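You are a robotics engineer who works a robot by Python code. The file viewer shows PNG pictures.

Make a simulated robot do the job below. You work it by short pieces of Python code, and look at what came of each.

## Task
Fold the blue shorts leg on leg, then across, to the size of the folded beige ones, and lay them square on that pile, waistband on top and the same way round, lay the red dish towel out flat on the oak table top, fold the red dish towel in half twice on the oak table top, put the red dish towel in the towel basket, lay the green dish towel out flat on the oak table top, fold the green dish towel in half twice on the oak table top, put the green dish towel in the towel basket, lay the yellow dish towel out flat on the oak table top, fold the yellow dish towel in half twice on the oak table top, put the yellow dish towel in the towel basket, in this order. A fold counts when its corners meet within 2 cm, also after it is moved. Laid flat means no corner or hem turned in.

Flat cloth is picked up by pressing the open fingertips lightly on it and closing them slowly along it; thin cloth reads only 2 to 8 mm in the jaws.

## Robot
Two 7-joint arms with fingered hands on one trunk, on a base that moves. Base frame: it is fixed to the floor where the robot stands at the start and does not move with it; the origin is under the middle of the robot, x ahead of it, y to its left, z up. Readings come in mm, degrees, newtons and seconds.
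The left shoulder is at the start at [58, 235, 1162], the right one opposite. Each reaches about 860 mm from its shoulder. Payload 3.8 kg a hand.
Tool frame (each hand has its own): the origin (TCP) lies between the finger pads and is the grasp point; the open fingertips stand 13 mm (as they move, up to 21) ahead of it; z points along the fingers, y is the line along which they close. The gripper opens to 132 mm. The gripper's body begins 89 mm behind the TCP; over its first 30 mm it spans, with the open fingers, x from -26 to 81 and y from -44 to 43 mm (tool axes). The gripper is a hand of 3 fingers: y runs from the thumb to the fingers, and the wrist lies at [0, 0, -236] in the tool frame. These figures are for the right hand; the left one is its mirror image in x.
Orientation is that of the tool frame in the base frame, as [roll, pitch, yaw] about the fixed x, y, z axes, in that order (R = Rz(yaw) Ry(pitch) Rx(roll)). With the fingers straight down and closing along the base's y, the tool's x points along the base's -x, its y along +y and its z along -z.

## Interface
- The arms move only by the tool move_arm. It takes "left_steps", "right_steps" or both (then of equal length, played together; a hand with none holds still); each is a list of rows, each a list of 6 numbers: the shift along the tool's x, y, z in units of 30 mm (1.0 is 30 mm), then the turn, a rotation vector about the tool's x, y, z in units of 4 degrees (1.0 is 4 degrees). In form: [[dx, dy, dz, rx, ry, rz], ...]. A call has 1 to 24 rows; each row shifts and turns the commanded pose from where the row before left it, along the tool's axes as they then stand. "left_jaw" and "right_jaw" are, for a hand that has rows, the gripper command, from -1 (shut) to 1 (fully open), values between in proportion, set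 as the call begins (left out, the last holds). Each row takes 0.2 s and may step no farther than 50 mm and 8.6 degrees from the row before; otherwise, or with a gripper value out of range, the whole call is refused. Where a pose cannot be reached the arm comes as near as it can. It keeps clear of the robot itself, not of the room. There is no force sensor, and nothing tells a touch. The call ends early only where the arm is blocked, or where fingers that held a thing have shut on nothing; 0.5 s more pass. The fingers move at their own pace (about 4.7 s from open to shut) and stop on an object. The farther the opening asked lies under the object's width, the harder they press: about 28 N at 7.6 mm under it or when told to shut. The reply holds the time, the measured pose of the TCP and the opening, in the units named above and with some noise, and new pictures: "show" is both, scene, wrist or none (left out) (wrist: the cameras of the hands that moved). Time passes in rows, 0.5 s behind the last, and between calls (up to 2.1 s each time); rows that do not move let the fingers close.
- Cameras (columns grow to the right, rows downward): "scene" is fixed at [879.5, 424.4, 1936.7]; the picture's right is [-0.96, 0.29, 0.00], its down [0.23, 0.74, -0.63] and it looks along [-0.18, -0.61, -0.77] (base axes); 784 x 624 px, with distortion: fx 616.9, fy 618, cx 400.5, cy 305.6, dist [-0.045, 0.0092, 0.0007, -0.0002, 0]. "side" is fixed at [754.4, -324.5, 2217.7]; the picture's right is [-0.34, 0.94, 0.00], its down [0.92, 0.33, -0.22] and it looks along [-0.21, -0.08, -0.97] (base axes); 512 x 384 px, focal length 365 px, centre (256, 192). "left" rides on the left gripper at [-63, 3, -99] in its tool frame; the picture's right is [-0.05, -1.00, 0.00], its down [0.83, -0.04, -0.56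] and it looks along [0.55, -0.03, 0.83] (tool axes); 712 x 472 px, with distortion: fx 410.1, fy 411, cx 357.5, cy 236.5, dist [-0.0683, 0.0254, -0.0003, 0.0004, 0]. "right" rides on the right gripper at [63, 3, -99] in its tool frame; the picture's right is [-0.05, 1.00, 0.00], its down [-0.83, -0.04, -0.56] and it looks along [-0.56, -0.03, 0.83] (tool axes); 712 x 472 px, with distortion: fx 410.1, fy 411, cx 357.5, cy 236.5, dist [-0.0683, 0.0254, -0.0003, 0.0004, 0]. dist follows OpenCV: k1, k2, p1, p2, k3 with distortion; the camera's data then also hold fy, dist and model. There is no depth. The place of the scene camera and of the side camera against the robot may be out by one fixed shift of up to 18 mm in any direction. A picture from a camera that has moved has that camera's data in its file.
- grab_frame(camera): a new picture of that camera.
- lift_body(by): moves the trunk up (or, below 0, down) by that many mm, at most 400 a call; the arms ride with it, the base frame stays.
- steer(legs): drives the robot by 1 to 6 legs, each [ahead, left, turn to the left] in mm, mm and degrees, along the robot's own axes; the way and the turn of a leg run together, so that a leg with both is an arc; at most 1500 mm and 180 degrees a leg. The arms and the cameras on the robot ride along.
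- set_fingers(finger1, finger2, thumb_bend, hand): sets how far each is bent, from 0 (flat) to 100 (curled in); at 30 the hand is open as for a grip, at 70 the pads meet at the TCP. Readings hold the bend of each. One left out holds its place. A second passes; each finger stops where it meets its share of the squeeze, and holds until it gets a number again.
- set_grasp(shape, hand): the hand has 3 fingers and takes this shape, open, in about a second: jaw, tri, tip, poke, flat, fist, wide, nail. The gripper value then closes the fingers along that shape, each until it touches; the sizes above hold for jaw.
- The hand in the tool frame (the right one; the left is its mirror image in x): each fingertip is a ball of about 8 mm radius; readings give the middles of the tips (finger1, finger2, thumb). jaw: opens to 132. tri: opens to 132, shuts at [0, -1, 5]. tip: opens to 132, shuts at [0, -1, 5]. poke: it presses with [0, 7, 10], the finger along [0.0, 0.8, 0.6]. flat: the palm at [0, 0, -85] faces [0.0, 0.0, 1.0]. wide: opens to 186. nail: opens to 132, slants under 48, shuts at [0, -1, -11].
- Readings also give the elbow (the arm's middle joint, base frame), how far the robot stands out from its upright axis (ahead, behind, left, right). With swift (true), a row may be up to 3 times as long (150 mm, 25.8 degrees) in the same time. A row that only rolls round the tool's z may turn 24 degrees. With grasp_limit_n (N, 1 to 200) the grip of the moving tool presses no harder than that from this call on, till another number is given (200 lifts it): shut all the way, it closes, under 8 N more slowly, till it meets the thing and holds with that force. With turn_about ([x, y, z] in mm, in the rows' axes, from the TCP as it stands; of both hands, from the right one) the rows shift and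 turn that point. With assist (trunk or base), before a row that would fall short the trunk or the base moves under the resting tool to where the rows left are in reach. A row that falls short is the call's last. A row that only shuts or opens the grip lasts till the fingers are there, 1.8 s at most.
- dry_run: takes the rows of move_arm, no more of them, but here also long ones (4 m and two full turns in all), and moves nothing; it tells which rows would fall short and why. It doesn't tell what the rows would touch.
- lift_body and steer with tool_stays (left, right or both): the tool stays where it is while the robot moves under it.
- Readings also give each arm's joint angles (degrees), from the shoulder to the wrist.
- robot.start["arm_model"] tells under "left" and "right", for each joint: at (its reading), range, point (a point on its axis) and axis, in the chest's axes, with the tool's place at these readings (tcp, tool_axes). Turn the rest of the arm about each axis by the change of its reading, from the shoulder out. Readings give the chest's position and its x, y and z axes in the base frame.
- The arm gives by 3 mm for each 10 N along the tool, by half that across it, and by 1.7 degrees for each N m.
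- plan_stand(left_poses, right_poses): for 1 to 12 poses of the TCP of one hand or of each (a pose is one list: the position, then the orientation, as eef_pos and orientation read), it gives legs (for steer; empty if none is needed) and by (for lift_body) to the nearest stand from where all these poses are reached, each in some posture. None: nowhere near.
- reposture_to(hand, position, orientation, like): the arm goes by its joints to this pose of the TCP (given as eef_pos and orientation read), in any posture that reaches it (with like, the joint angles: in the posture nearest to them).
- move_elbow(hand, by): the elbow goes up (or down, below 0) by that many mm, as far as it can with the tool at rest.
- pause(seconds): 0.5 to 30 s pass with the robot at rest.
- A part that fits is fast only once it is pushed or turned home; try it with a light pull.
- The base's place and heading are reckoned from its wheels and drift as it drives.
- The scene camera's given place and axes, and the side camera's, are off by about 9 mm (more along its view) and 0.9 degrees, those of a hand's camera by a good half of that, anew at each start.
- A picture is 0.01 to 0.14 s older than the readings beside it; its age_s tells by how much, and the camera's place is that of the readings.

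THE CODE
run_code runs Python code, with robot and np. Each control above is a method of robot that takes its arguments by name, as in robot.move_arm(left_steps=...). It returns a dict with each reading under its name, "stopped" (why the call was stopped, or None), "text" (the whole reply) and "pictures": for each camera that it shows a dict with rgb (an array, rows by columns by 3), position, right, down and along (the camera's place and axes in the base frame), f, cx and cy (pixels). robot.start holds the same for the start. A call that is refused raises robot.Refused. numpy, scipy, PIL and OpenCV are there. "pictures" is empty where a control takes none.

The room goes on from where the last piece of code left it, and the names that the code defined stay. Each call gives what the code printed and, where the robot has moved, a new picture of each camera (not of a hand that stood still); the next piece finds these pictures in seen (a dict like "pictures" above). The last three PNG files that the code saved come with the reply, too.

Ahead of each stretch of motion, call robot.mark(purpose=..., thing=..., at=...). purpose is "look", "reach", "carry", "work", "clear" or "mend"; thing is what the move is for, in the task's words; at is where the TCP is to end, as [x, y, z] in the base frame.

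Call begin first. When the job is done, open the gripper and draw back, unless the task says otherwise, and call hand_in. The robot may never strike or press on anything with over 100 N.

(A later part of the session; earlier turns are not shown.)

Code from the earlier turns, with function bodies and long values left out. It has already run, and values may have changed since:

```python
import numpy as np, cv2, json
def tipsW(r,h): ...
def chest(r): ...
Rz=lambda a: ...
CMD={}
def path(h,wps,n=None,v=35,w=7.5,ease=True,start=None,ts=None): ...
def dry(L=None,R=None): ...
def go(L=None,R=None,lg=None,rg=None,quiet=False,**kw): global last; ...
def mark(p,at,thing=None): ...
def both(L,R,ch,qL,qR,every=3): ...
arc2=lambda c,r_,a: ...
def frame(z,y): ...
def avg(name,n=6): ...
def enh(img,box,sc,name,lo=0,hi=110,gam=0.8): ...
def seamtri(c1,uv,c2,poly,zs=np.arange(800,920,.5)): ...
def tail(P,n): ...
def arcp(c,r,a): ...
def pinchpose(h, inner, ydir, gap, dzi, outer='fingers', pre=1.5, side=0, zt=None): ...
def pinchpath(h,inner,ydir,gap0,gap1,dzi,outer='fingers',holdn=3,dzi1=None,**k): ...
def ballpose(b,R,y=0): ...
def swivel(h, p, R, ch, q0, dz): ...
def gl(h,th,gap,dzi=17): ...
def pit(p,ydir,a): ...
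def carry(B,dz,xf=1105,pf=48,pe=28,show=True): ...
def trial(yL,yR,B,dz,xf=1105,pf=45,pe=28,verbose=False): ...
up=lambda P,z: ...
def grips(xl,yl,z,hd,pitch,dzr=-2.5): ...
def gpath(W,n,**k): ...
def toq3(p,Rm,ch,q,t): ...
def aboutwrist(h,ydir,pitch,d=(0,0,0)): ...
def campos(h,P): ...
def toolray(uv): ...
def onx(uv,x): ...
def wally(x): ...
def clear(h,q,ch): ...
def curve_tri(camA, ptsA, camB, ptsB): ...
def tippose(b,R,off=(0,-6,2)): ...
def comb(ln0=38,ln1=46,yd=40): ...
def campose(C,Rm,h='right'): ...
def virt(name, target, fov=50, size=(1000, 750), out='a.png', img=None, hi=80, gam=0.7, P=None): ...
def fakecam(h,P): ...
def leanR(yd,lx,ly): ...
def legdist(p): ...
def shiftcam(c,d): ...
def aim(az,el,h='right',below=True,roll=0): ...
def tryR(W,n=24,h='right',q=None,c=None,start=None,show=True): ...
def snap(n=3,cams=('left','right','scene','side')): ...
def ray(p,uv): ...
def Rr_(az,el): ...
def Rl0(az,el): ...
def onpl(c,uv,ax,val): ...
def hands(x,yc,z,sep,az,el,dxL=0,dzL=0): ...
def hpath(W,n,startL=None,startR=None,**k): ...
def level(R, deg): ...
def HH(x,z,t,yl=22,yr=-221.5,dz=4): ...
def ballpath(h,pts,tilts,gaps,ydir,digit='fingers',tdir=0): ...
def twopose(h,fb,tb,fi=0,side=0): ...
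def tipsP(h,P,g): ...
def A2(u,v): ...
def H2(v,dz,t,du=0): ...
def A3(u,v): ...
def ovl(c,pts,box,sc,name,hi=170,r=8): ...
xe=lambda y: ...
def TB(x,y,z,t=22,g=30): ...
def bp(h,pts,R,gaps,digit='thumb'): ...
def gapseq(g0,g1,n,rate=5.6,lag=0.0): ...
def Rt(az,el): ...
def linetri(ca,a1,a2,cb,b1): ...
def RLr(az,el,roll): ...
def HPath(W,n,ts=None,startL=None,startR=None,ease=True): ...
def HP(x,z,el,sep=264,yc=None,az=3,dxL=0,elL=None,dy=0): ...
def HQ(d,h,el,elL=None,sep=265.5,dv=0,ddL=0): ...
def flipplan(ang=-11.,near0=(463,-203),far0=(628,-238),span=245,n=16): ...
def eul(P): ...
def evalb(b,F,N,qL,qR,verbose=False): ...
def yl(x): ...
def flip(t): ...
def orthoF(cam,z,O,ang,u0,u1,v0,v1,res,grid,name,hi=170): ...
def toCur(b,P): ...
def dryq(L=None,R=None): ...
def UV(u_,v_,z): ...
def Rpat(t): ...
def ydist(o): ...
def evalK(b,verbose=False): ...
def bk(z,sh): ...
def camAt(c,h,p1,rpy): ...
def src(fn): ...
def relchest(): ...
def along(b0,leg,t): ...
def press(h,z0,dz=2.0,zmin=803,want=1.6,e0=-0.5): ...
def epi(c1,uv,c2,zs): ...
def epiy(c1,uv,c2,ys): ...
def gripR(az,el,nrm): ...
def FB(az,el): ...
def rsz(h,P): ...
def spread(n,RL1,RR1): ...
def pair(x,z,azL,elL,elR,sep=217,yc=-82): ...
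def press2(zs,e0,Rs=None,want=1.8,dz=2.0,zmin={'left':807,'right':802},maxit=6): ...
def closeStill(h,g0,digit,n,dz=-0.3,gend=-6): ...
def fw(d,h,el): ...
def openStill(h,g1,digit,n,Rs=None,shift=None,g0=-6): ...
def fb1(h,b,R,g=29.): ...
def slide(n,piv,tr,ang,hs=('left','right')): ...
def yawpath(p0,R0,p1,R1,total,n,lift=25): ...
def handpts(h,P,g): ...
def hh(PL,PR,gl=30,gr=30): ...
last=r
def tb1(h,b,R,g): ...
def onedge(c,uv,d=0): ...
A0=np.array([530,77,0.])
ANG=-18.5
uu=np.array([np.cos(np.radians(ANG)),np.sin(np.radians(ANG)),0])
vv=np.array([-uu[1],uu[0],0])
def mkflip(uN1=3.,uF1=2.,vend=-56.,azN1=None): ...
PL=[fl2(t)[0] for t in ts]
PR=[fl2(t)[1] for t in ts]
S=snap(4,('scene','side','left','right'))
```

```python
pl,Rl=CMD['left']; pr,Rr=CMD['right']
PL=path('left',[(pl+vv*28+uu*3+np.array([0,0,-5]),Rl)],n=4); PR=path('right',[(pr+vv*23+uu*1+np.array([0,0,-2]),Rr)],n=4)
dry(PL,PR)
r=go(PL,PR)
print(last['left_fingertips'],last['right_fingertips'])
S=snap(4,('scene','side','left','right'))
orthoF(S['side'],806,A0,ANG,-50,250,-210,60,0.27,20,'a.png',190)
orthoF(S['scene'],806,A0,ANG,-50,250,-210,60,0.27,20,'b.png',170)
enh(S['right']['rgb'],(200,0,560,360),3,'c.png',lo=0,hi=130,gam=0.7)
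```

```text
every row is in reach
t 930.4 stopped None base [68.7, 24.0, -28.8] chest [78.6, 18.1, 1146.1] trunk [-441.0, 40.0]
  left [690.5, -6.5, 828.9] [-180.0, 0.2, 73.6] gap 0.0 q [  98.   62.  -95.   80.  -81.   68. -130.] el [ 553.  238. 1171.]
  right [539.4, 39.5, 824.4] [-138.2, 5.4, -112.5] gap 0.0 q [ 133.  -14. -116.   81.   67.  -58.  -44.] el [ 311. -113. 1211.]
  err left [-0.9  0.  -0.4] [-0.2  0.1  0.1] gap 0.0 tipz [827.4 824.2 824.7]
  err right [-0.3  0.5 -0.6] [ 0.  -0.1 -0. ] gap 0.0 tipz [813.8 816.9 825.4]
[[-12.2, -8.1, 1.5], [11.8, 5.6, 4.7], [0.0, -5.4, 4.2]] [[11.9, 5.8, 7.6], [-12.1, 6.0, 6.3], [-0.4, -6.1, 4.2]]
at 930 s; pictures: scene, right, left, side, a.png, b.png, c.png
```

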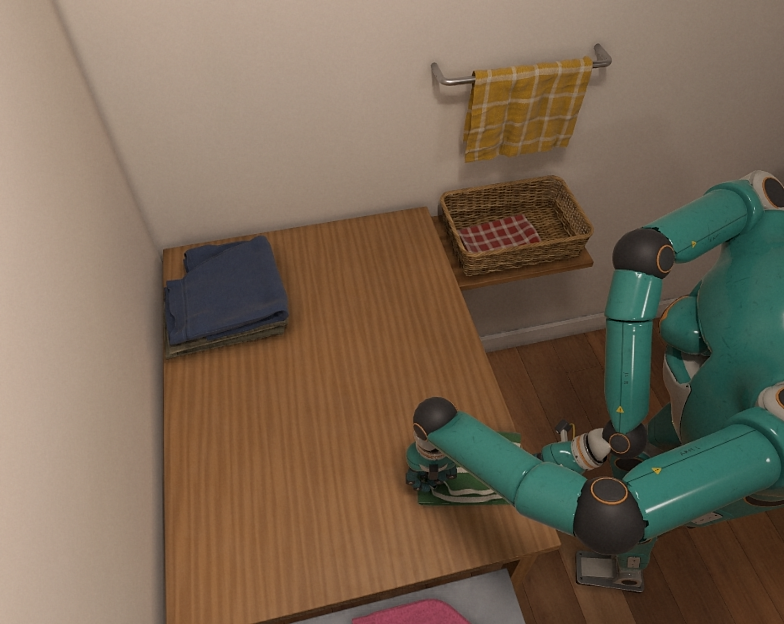

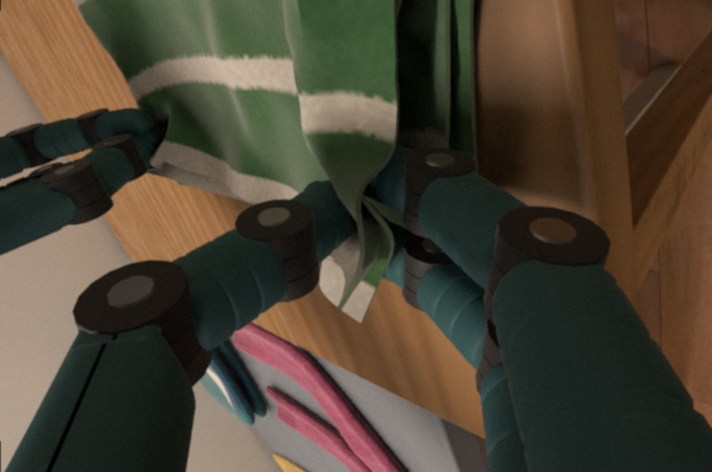

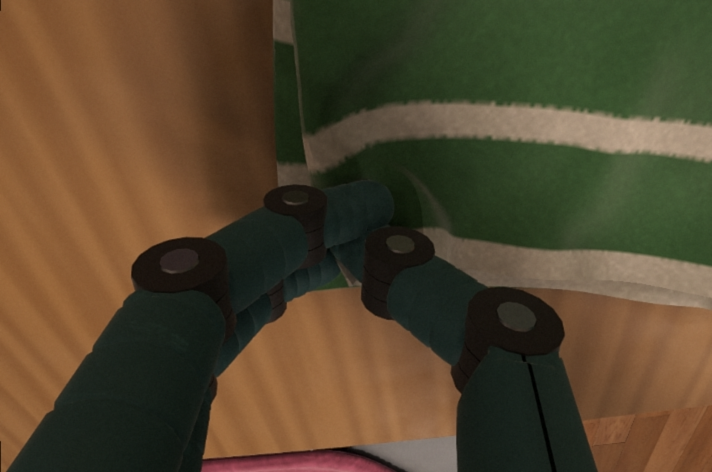

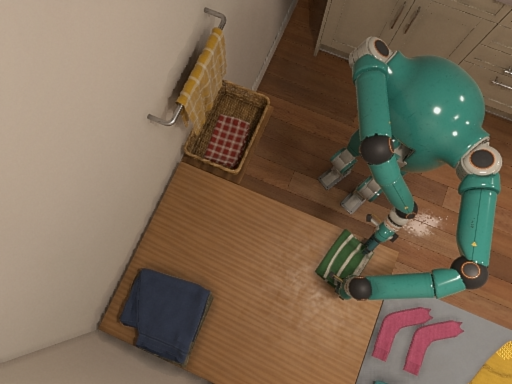

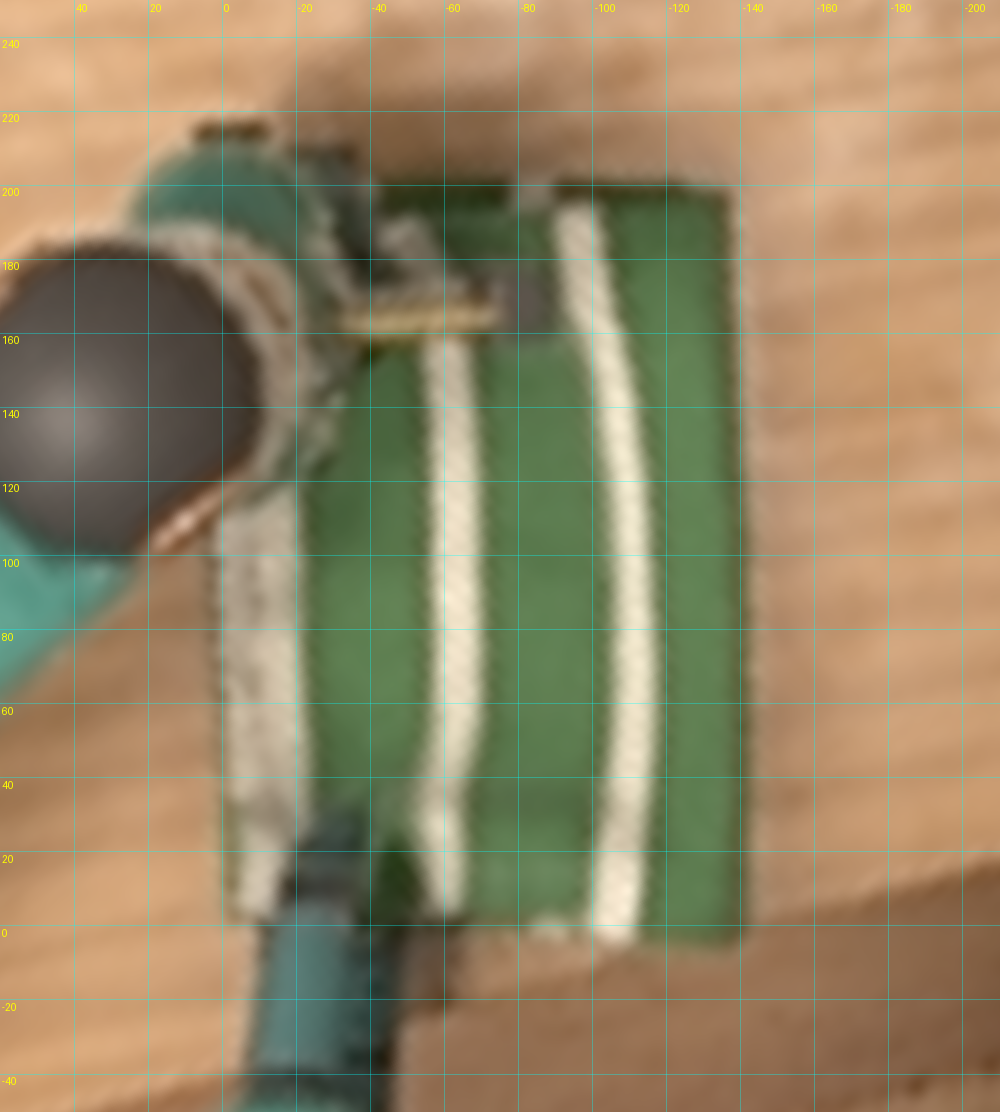

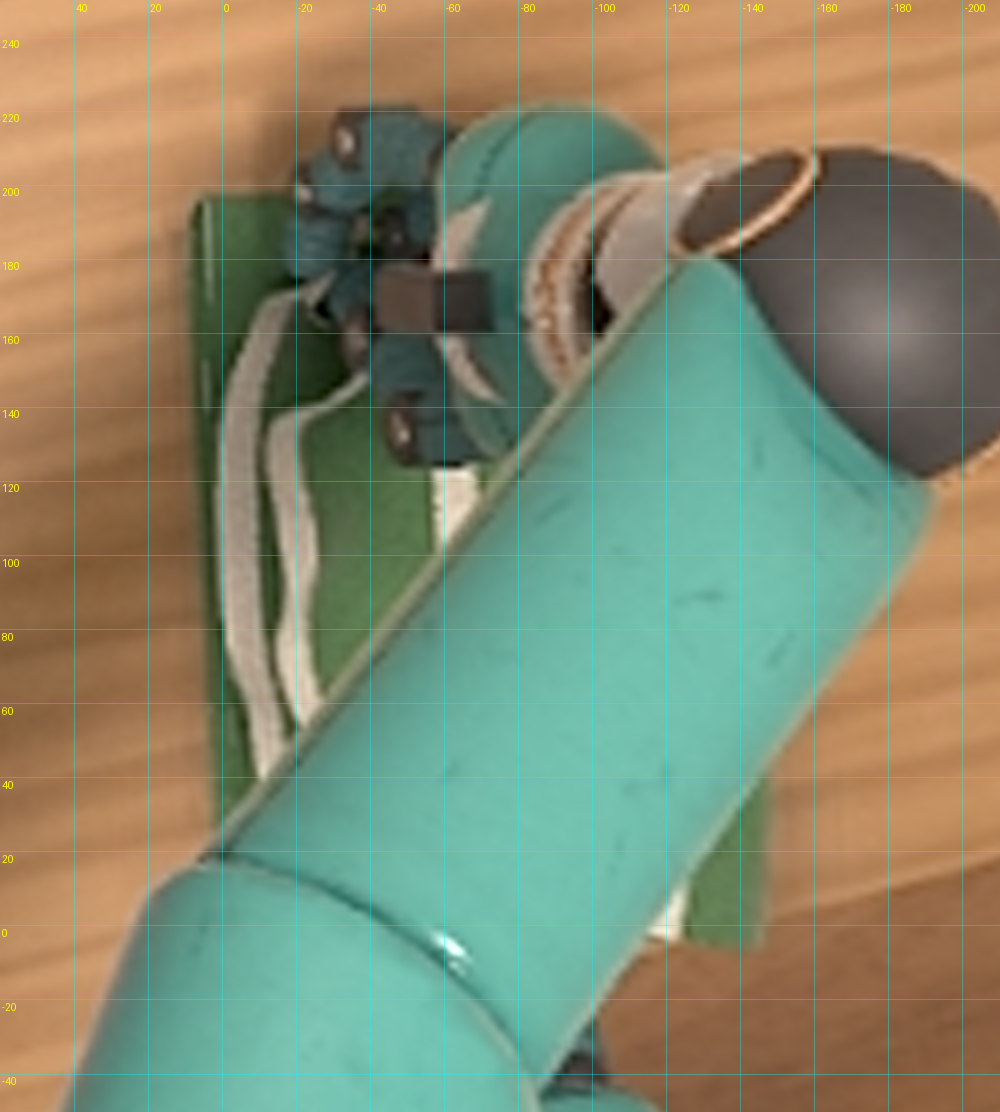

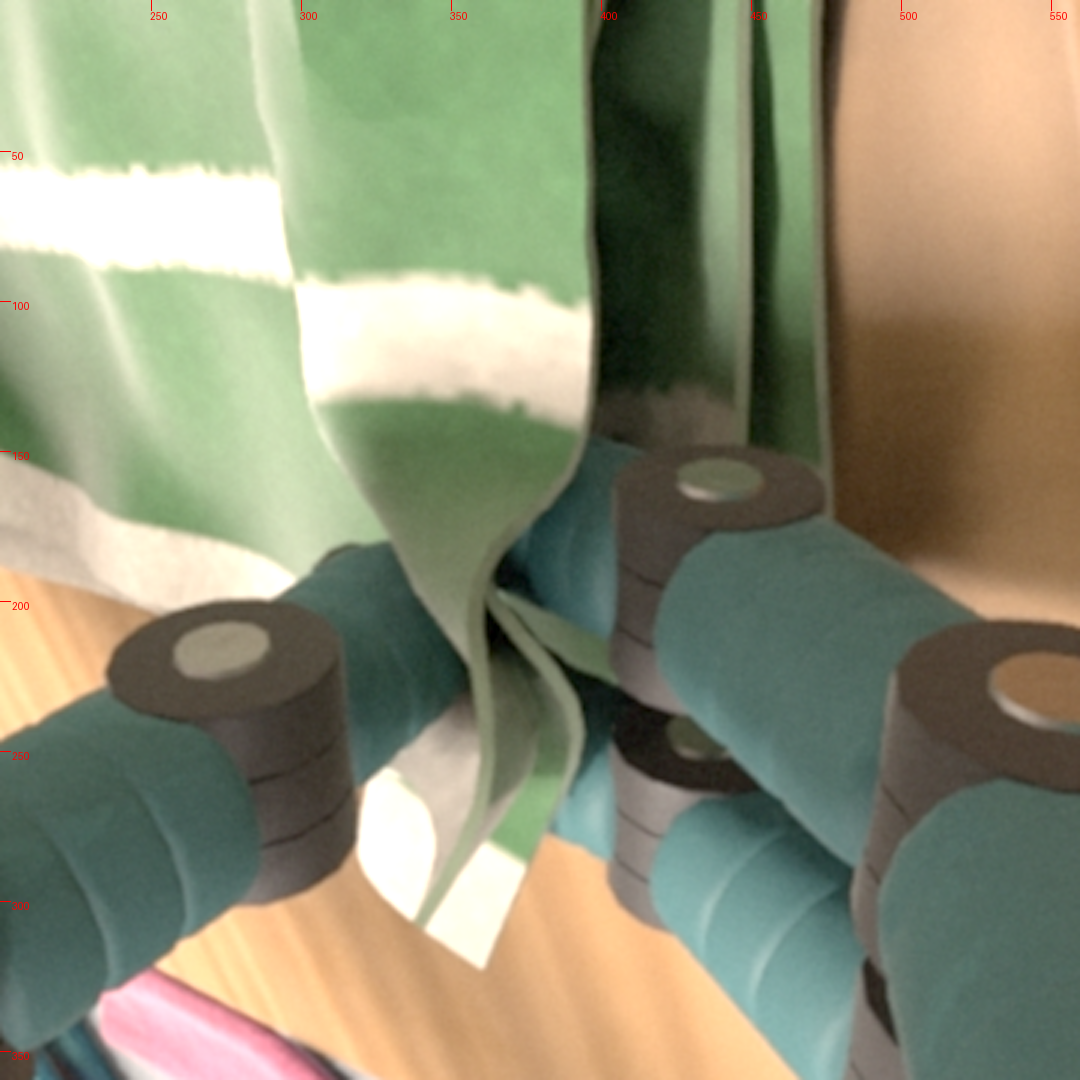

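```python
pl,Rl=CMD['left']; pr,Rr=CMD['right']
PL=path('left',[(pl+vv*4+uu*2+np.array([0,0,-2]),Rl)],n=1); PR=path('right',[(pr+vv*4,Rr)],n=1)
r=go(PL,PR,quiet=True)
n=7
def RN(el,roll=-172): return Rt(ANG+2,el)@Rz(roll)
mark('clear',(500,55,830))
PR=openStill('right',26,'fingers',n,Rs=[RN(-48-12*(i+1)/n,-172-6*(i+1)/n) for i in range(n)],shift=np.array([0,0,-2.]),g0=-4)
PL=openStill('left',26,'thumb',n,g0=-6,shift=np.array([0,0,-2.]))
print(hh(PL,PR,26,26)); dry(PL,PR)
r=go(PL,PR,lg=26,rg=26)
S=snap(4,('scene','side','left','right'))
orthoF(S['scene'],806,A0,ANG,-50,250,-210,60,0.27,20,'b.png',170)
enh(S['right']['rgb'],(200,0,560,360),3,'c.png',lo=0,hi=130,gam=0.7)
enh(S['left']['rgb'],(200,40,560,360),3,'a.png',lo=0,hi=110,gam=0.7)
```

```text
err left [-0.6  0.3  0. ] [-0.2  0.1  0.2] gap 0.0 tipz [825.8 822.6 823.1]
  err right [-0.   0.8  0.1] [ 0.1 -0.1 -0. ] gap 0.0 tipz [814.5 817.6 826.1]
[61, 60, 59, 58, 57, 57, 55]
every row is in reach
t 932.8 stopped None base [68.7, 24.0, -28.8] chest [78.5, 18.2, 1146.2] trunk [-441.0, 40.0]
  left [709.2, -7.4, 824.8] [180.0, 0.2, 73.7] gap 26.5 q [  97.   59.  -94.   74.  -80.   69. -134.] el [ 554.  228. 1163.]
  right [554.4, 39.4, 829.4] [-150.1, 1.2, -108.0] gap 26.9 q [ 129.   -9. -111.   73.   82.  -54.  -72.] el [ 319. -141. 1205.]
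  err left [-0.7  0.5 -0.5] [-0.2  0.1  0.2] gap 26.5 tipz [819.9 819.7 821. ]
  err right [-0.6  0.7 -0.6] [0.2 0.  0.2] gap 26.9 tipz [814.3 815.1 836.5]
at 933 s; pictures: scene, right, left, side, b.png, c.png, a.png
```

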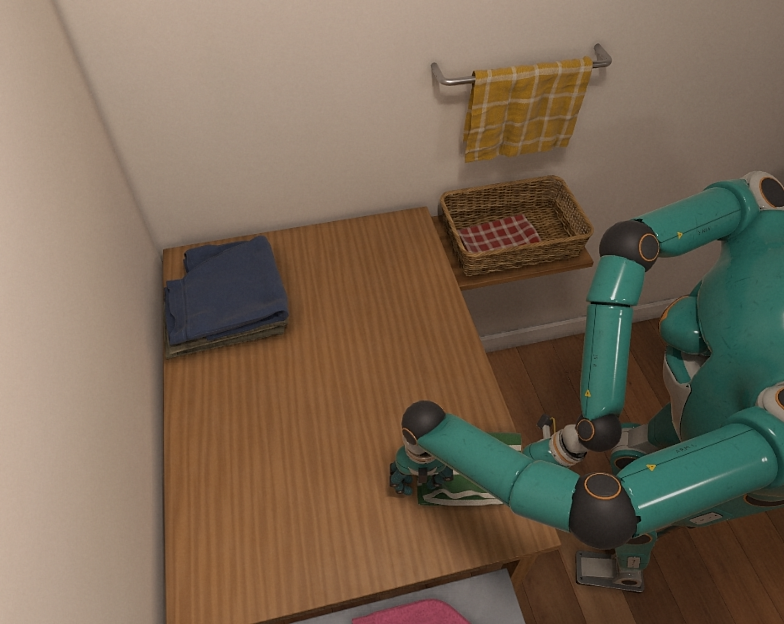

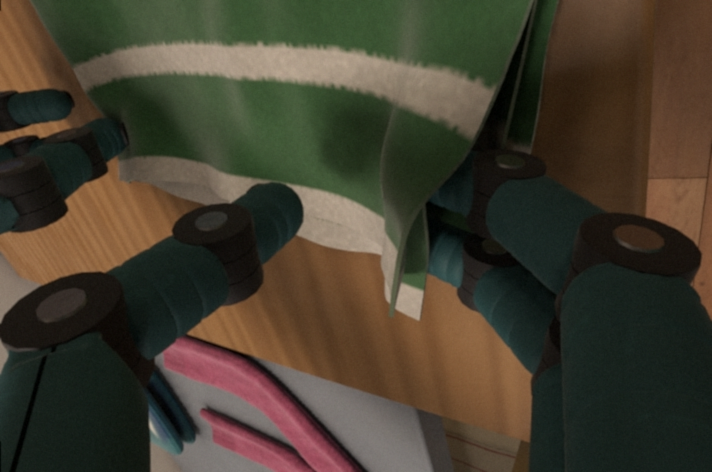

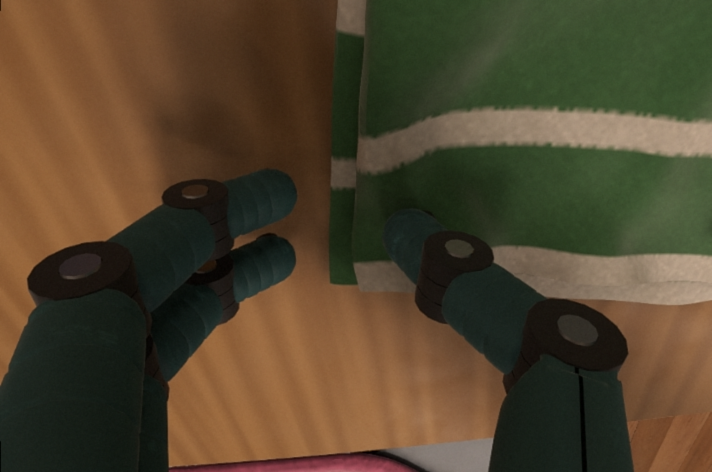

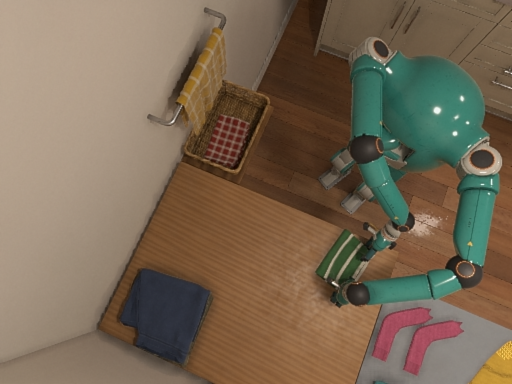

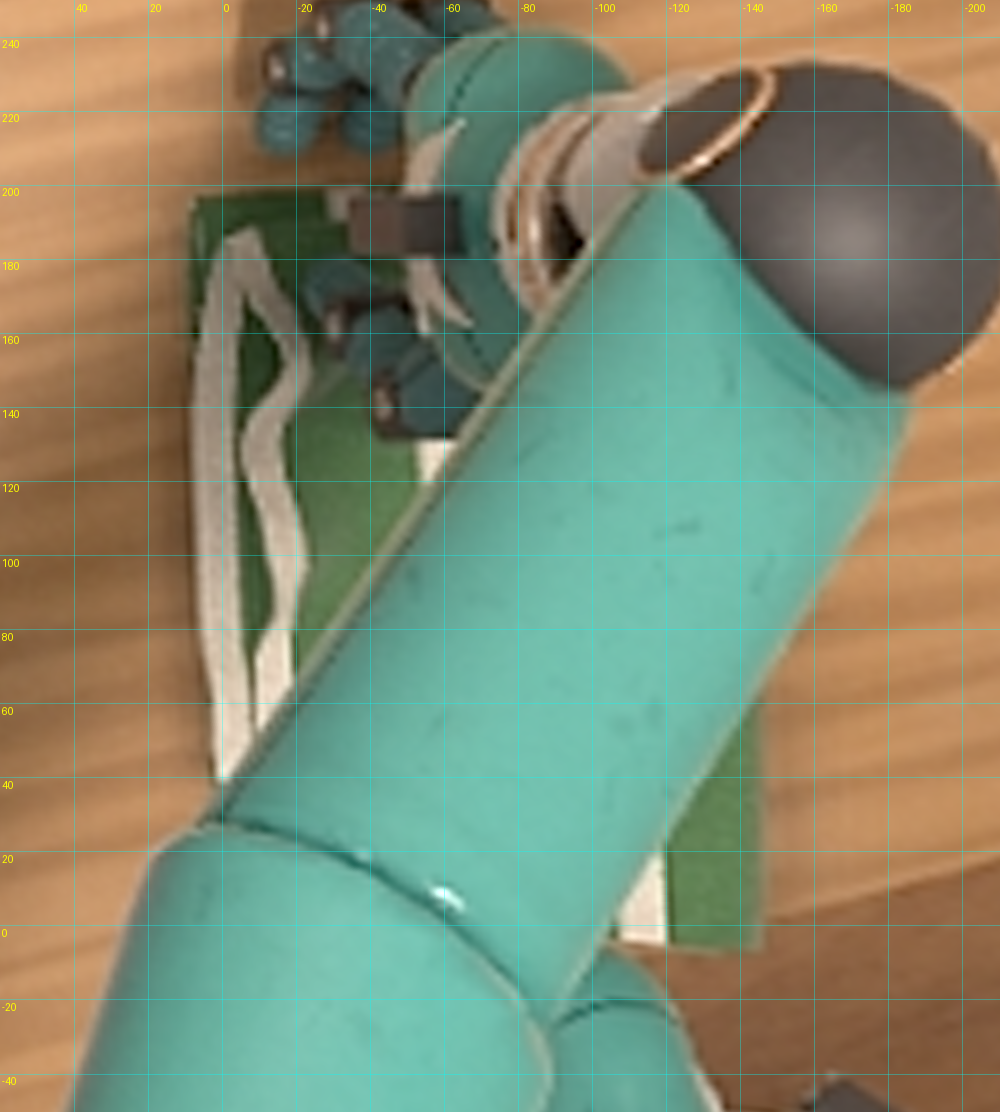

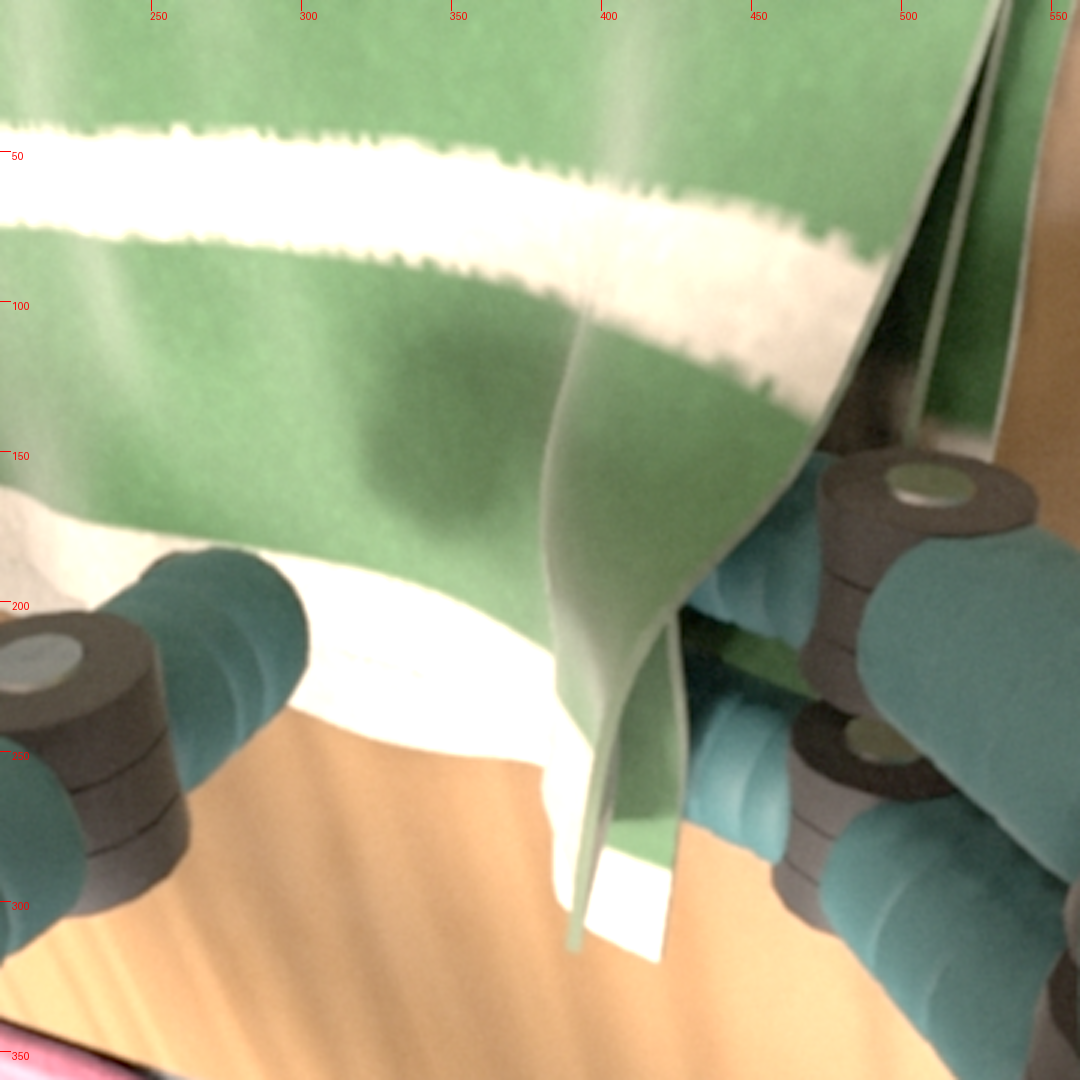

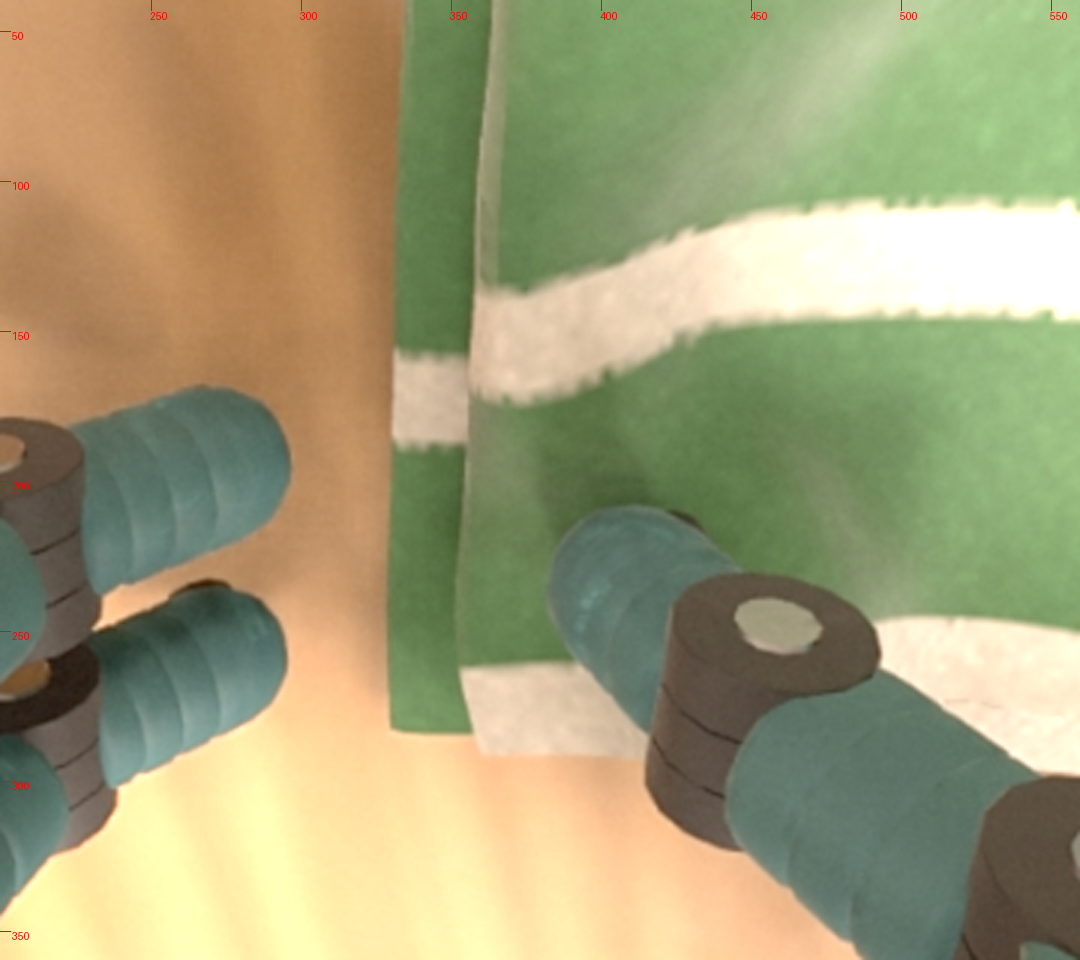

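```python
tR=tipsW(last,'right'); th=tR[2]; print(tR, (th-A0)@uu,(th-A0)@vv)
els=[-67,-74,-81,-86]+[-88]*9
ds=[-2,-3,-2,2,9,18,28,38,48,58,67,75,80]
zs=[830,823,817,813.5]+[812]*9
ptsR=[np.r_[(th-d*uu+vv*min(6,0.6*(i+1)+1.5*max(0,i-1)))[:2],z] for i,(d,z) in enumerate(zip(ds,zs))]
PR=bp('right',ptsR,[RN(e,-179) for e in els],[26.9]*len(els),digit='thumb')
pl,Rl=CMD['left']
PL=path('left',[(pl+vv*3+np.array([0,0,-8.0]),Rl)],n=4); PL+= [PL[-1]]*(len(PR)-4)
print([np.round(tipsP('right',p,26.9)[:2,2],1).tolist() for p in PR])
print(hh(PL,PR,26,26),rsz('right',PR)); both(PL,PR,chest(last),np.array(last['left_joint angles']),np.array(last['right_joint angles']),3); dry(PL,PR)
```

```text
[[536.3  33.4 814.3]
 [543.1  55.8 815.1]
 [574.2  32.8 836.5]] 55.88888022054625 -27.882299133602526
[[813.0, 813.1], [810.9, 811.0], [810.1, 810.1], [810.3, 810.3], [810.3, 810.3], [810.3, 810.3], [810.3, 810.3], [810.3, 810.3], [810.3, 810.3], [810.3, 810.3], [810.3, 810.3], [810.3, 810.3], [810.3, 810.3]]
[52, 45, 38, 38, 43, 52, 62, 72, 82, 92, 101, 109, 114] ([4, 4, 4, 5, 7, 9, 10, 10, 10, 10, 9, 8, 5], [7.1, 7.0, 7.0, 5.0, 2.0, 0.0, 0.0, 0.0, 0.0, 0.0, 0.0, 0.0, 0.0])
0 L 0 [710.  -7. 824.] [  97.   59.  -94.   74.  -80.   69. -134.] R 0 [555.  39. 826.] [ 126.   -9. -108.   67.   90.  -56.  -85.] elR [ 322. -150. 1192.] d 183
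3 L 0 [711.  -5. 817.] [  96.   59.  -94.   73.  -80.   68. -134.] R 0 [553.  45. 817.] [ 116.  -14.  -99.   41.  106.  -69. -115.] elR [ 320. -136. 1139.] d 125
6 L 0 [711.  -5. 817.] [  96.   59.  -94.   73.  -80.   68. -134.] R 0 [529.  54. 816.] [ 117.  -12.  -99.   48.  107.  -69. -111.] elR [ 322. -146. 1146.] d 136
9 L 0 [711.  -5. 817.] [  96.   59.  -94.   73.  -80.   68. -134.] R 0 [500.  64. 816.] [ 119.   -9.  -99.   58.  106.  -66. -103.] elR [ 324. -157. 1160.] d 156
12 L 0 [711.  -5. 817.] [  96.   59.  -94.   73.  -80.   68. -134.] R 0 [479.  70. 816.] [ 120.   -8. -100.   64.  105.  -65.  -98.] elR [ 325. -160. 1169.] d 171
every row is in reach
at 933 s; pictures: scene, side
```

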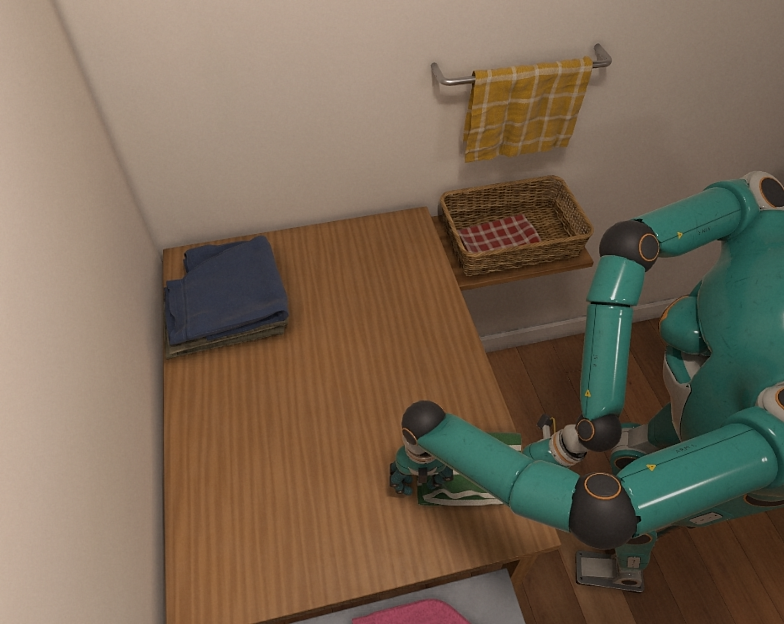

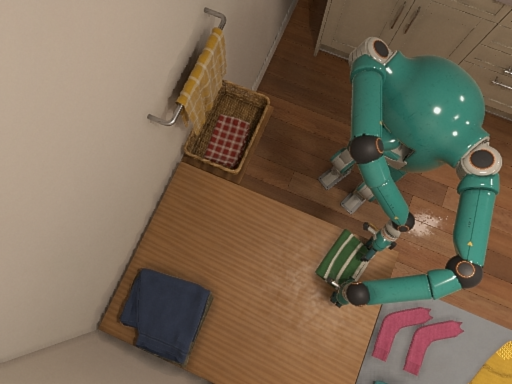

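```python
PR=[(p+np.array([0,0,1.5]),R) for p,R in PR]
mark('work',PR[-1][0])
r=go(PL,PR)
S=snap(4,('scene','side','left','right'))
orthoF(S['side'],806,A0,ANG,-50,250,-210,60,0.27,20,'a.png',190)
enh(S['right']['rgb'],(0,20,400,360),3,'c.png',lo=0,hi=130,gam=0.7)
```

```text
t 935.9 stopped None base [68.7, 24.0, -28.8] chest [78.0, 18.4, 1146.7] trunk [-441.0, 40.0]
  left [710.2, -4.4, 817.9] [180.0, 0.2, 73.7] gap 26.5 q [  96.   59.  -94.   74.  -80.   68. -134.] el [ 554.  229. 1160.]
  right [479.0, 71.6, 816.8] [-178.0, 0.0, -107.5] gap 27.3 q [119.  -8. -99.  64. 104. -66. -98.] el [ 325. -161. 1167.]
  err left [-0.7  0.7  0.6] [-0.2  0.1  0.2] gap 26.5 tipz [813.  812.8 814.1]
  err right [-0.3  1.1 -0.5] [-0.  0. -0.] gap 27.3 tipz [810.9 811.4 813.4]
at 936 s; pictures: scene, right, left, side, a.png, c.png
```

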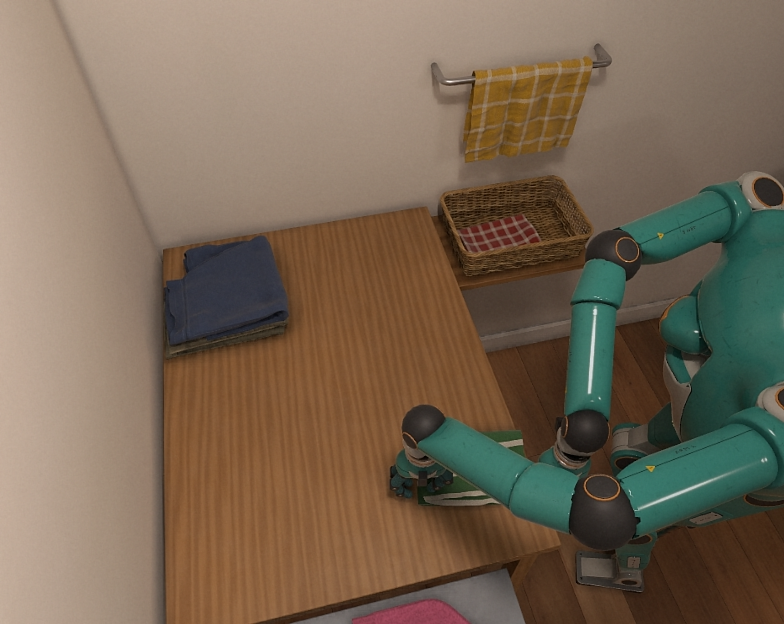

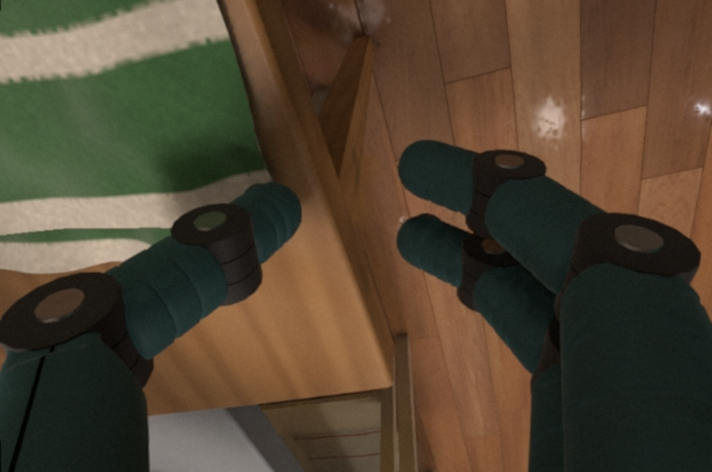

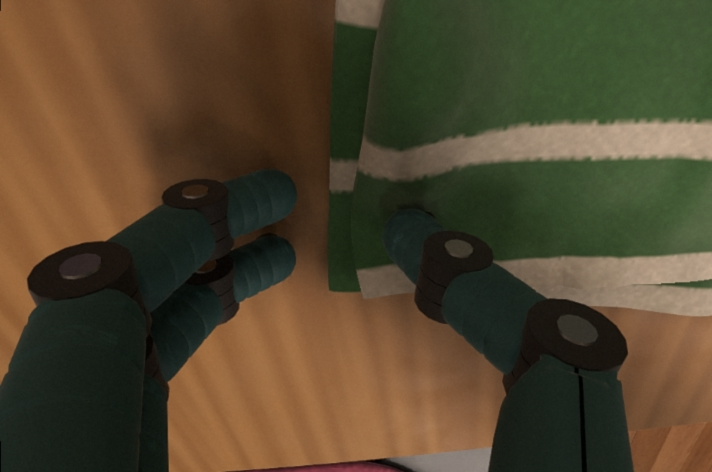

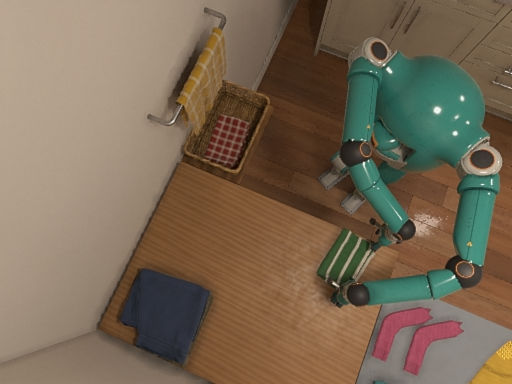

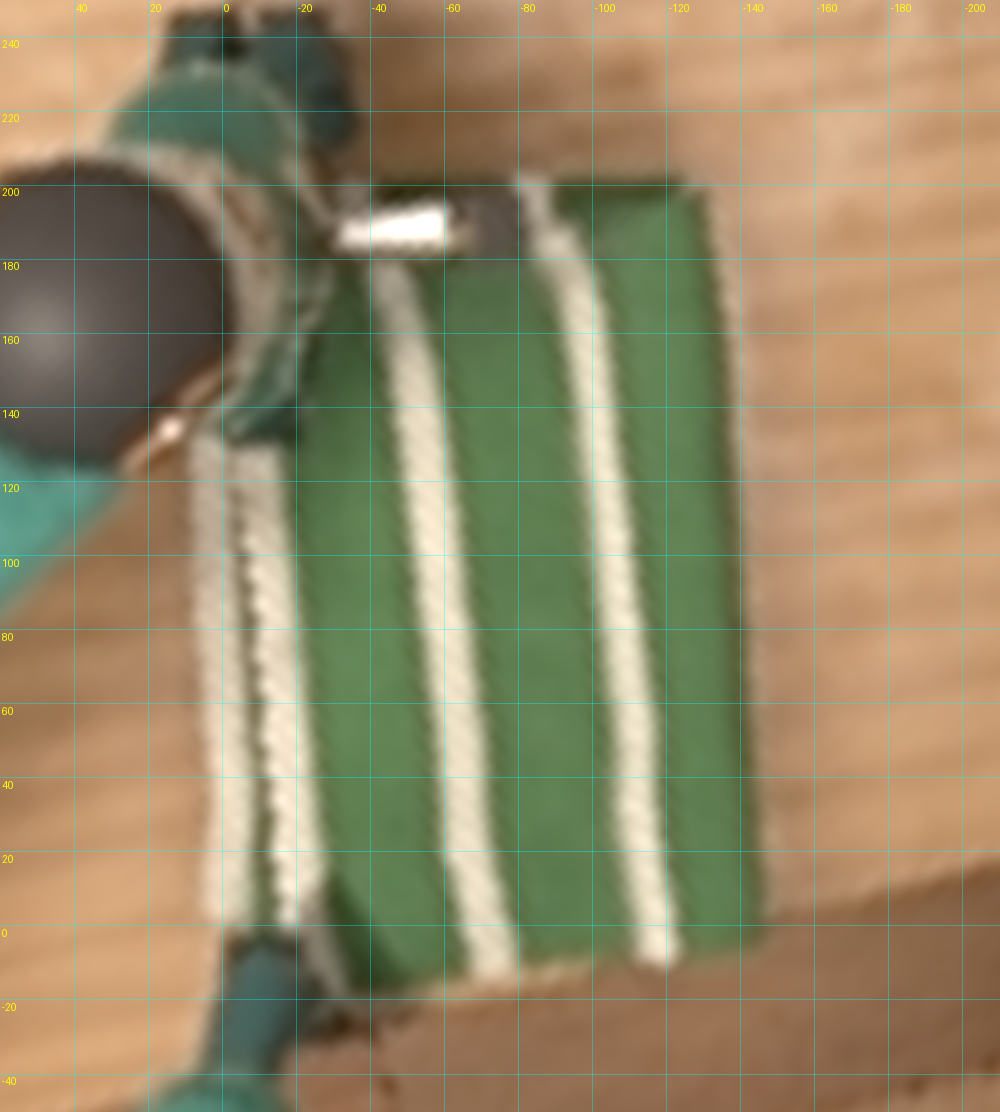

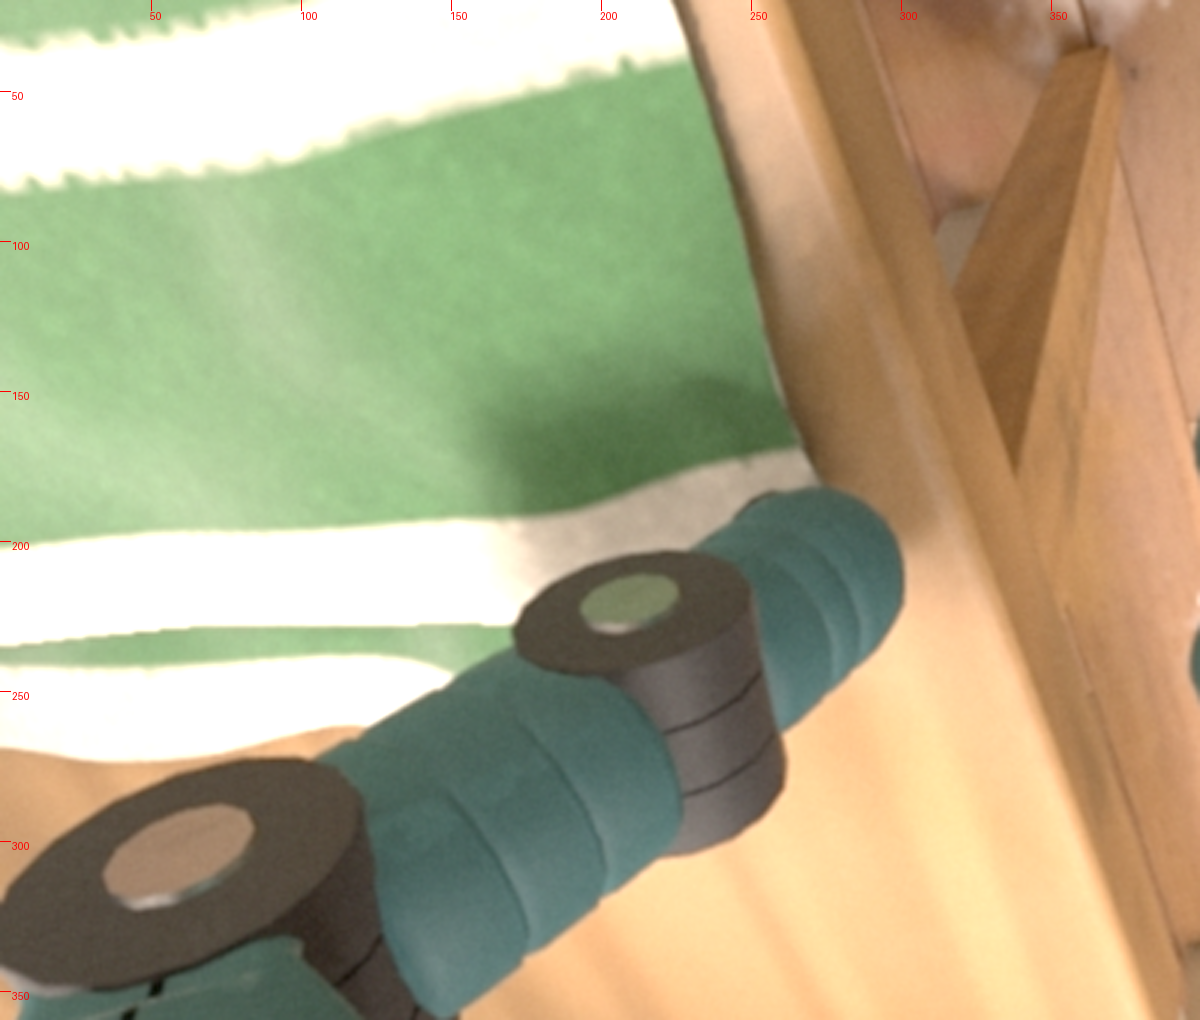

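```python
S=snap(6,('scene','side','left','right'))
orthoF(S['right'],802,A0,ANG,-50,90,-110,30,0.13,10,'a.png',130)
orthoF(S['left'],812,A0,ANG,-40,220,-140,30,0.2,20,'b.png',120)
orthoF(S['scene'],806,A0,ANG,-50,250,-210,60,0.27,20,'c.png',170)
for h in ('left','right'):
    t=tipsW(last,h); print(h,np.round(np.c_[(t-A0)@uu,(t-A0)@vv,t[:,2]],1))
```

```text
left [[218.3 -31.  813. ]
 [217.5  -7.9 812.8]
 [175.1 -21.1 814.1]]
right [[-67.  -33.3 810.9]
 [-67.7  -9.9 811.4]
 [-22.9 -21.2 813.4]]
at 936 s; pictures: a.png, b.png, c.png
```

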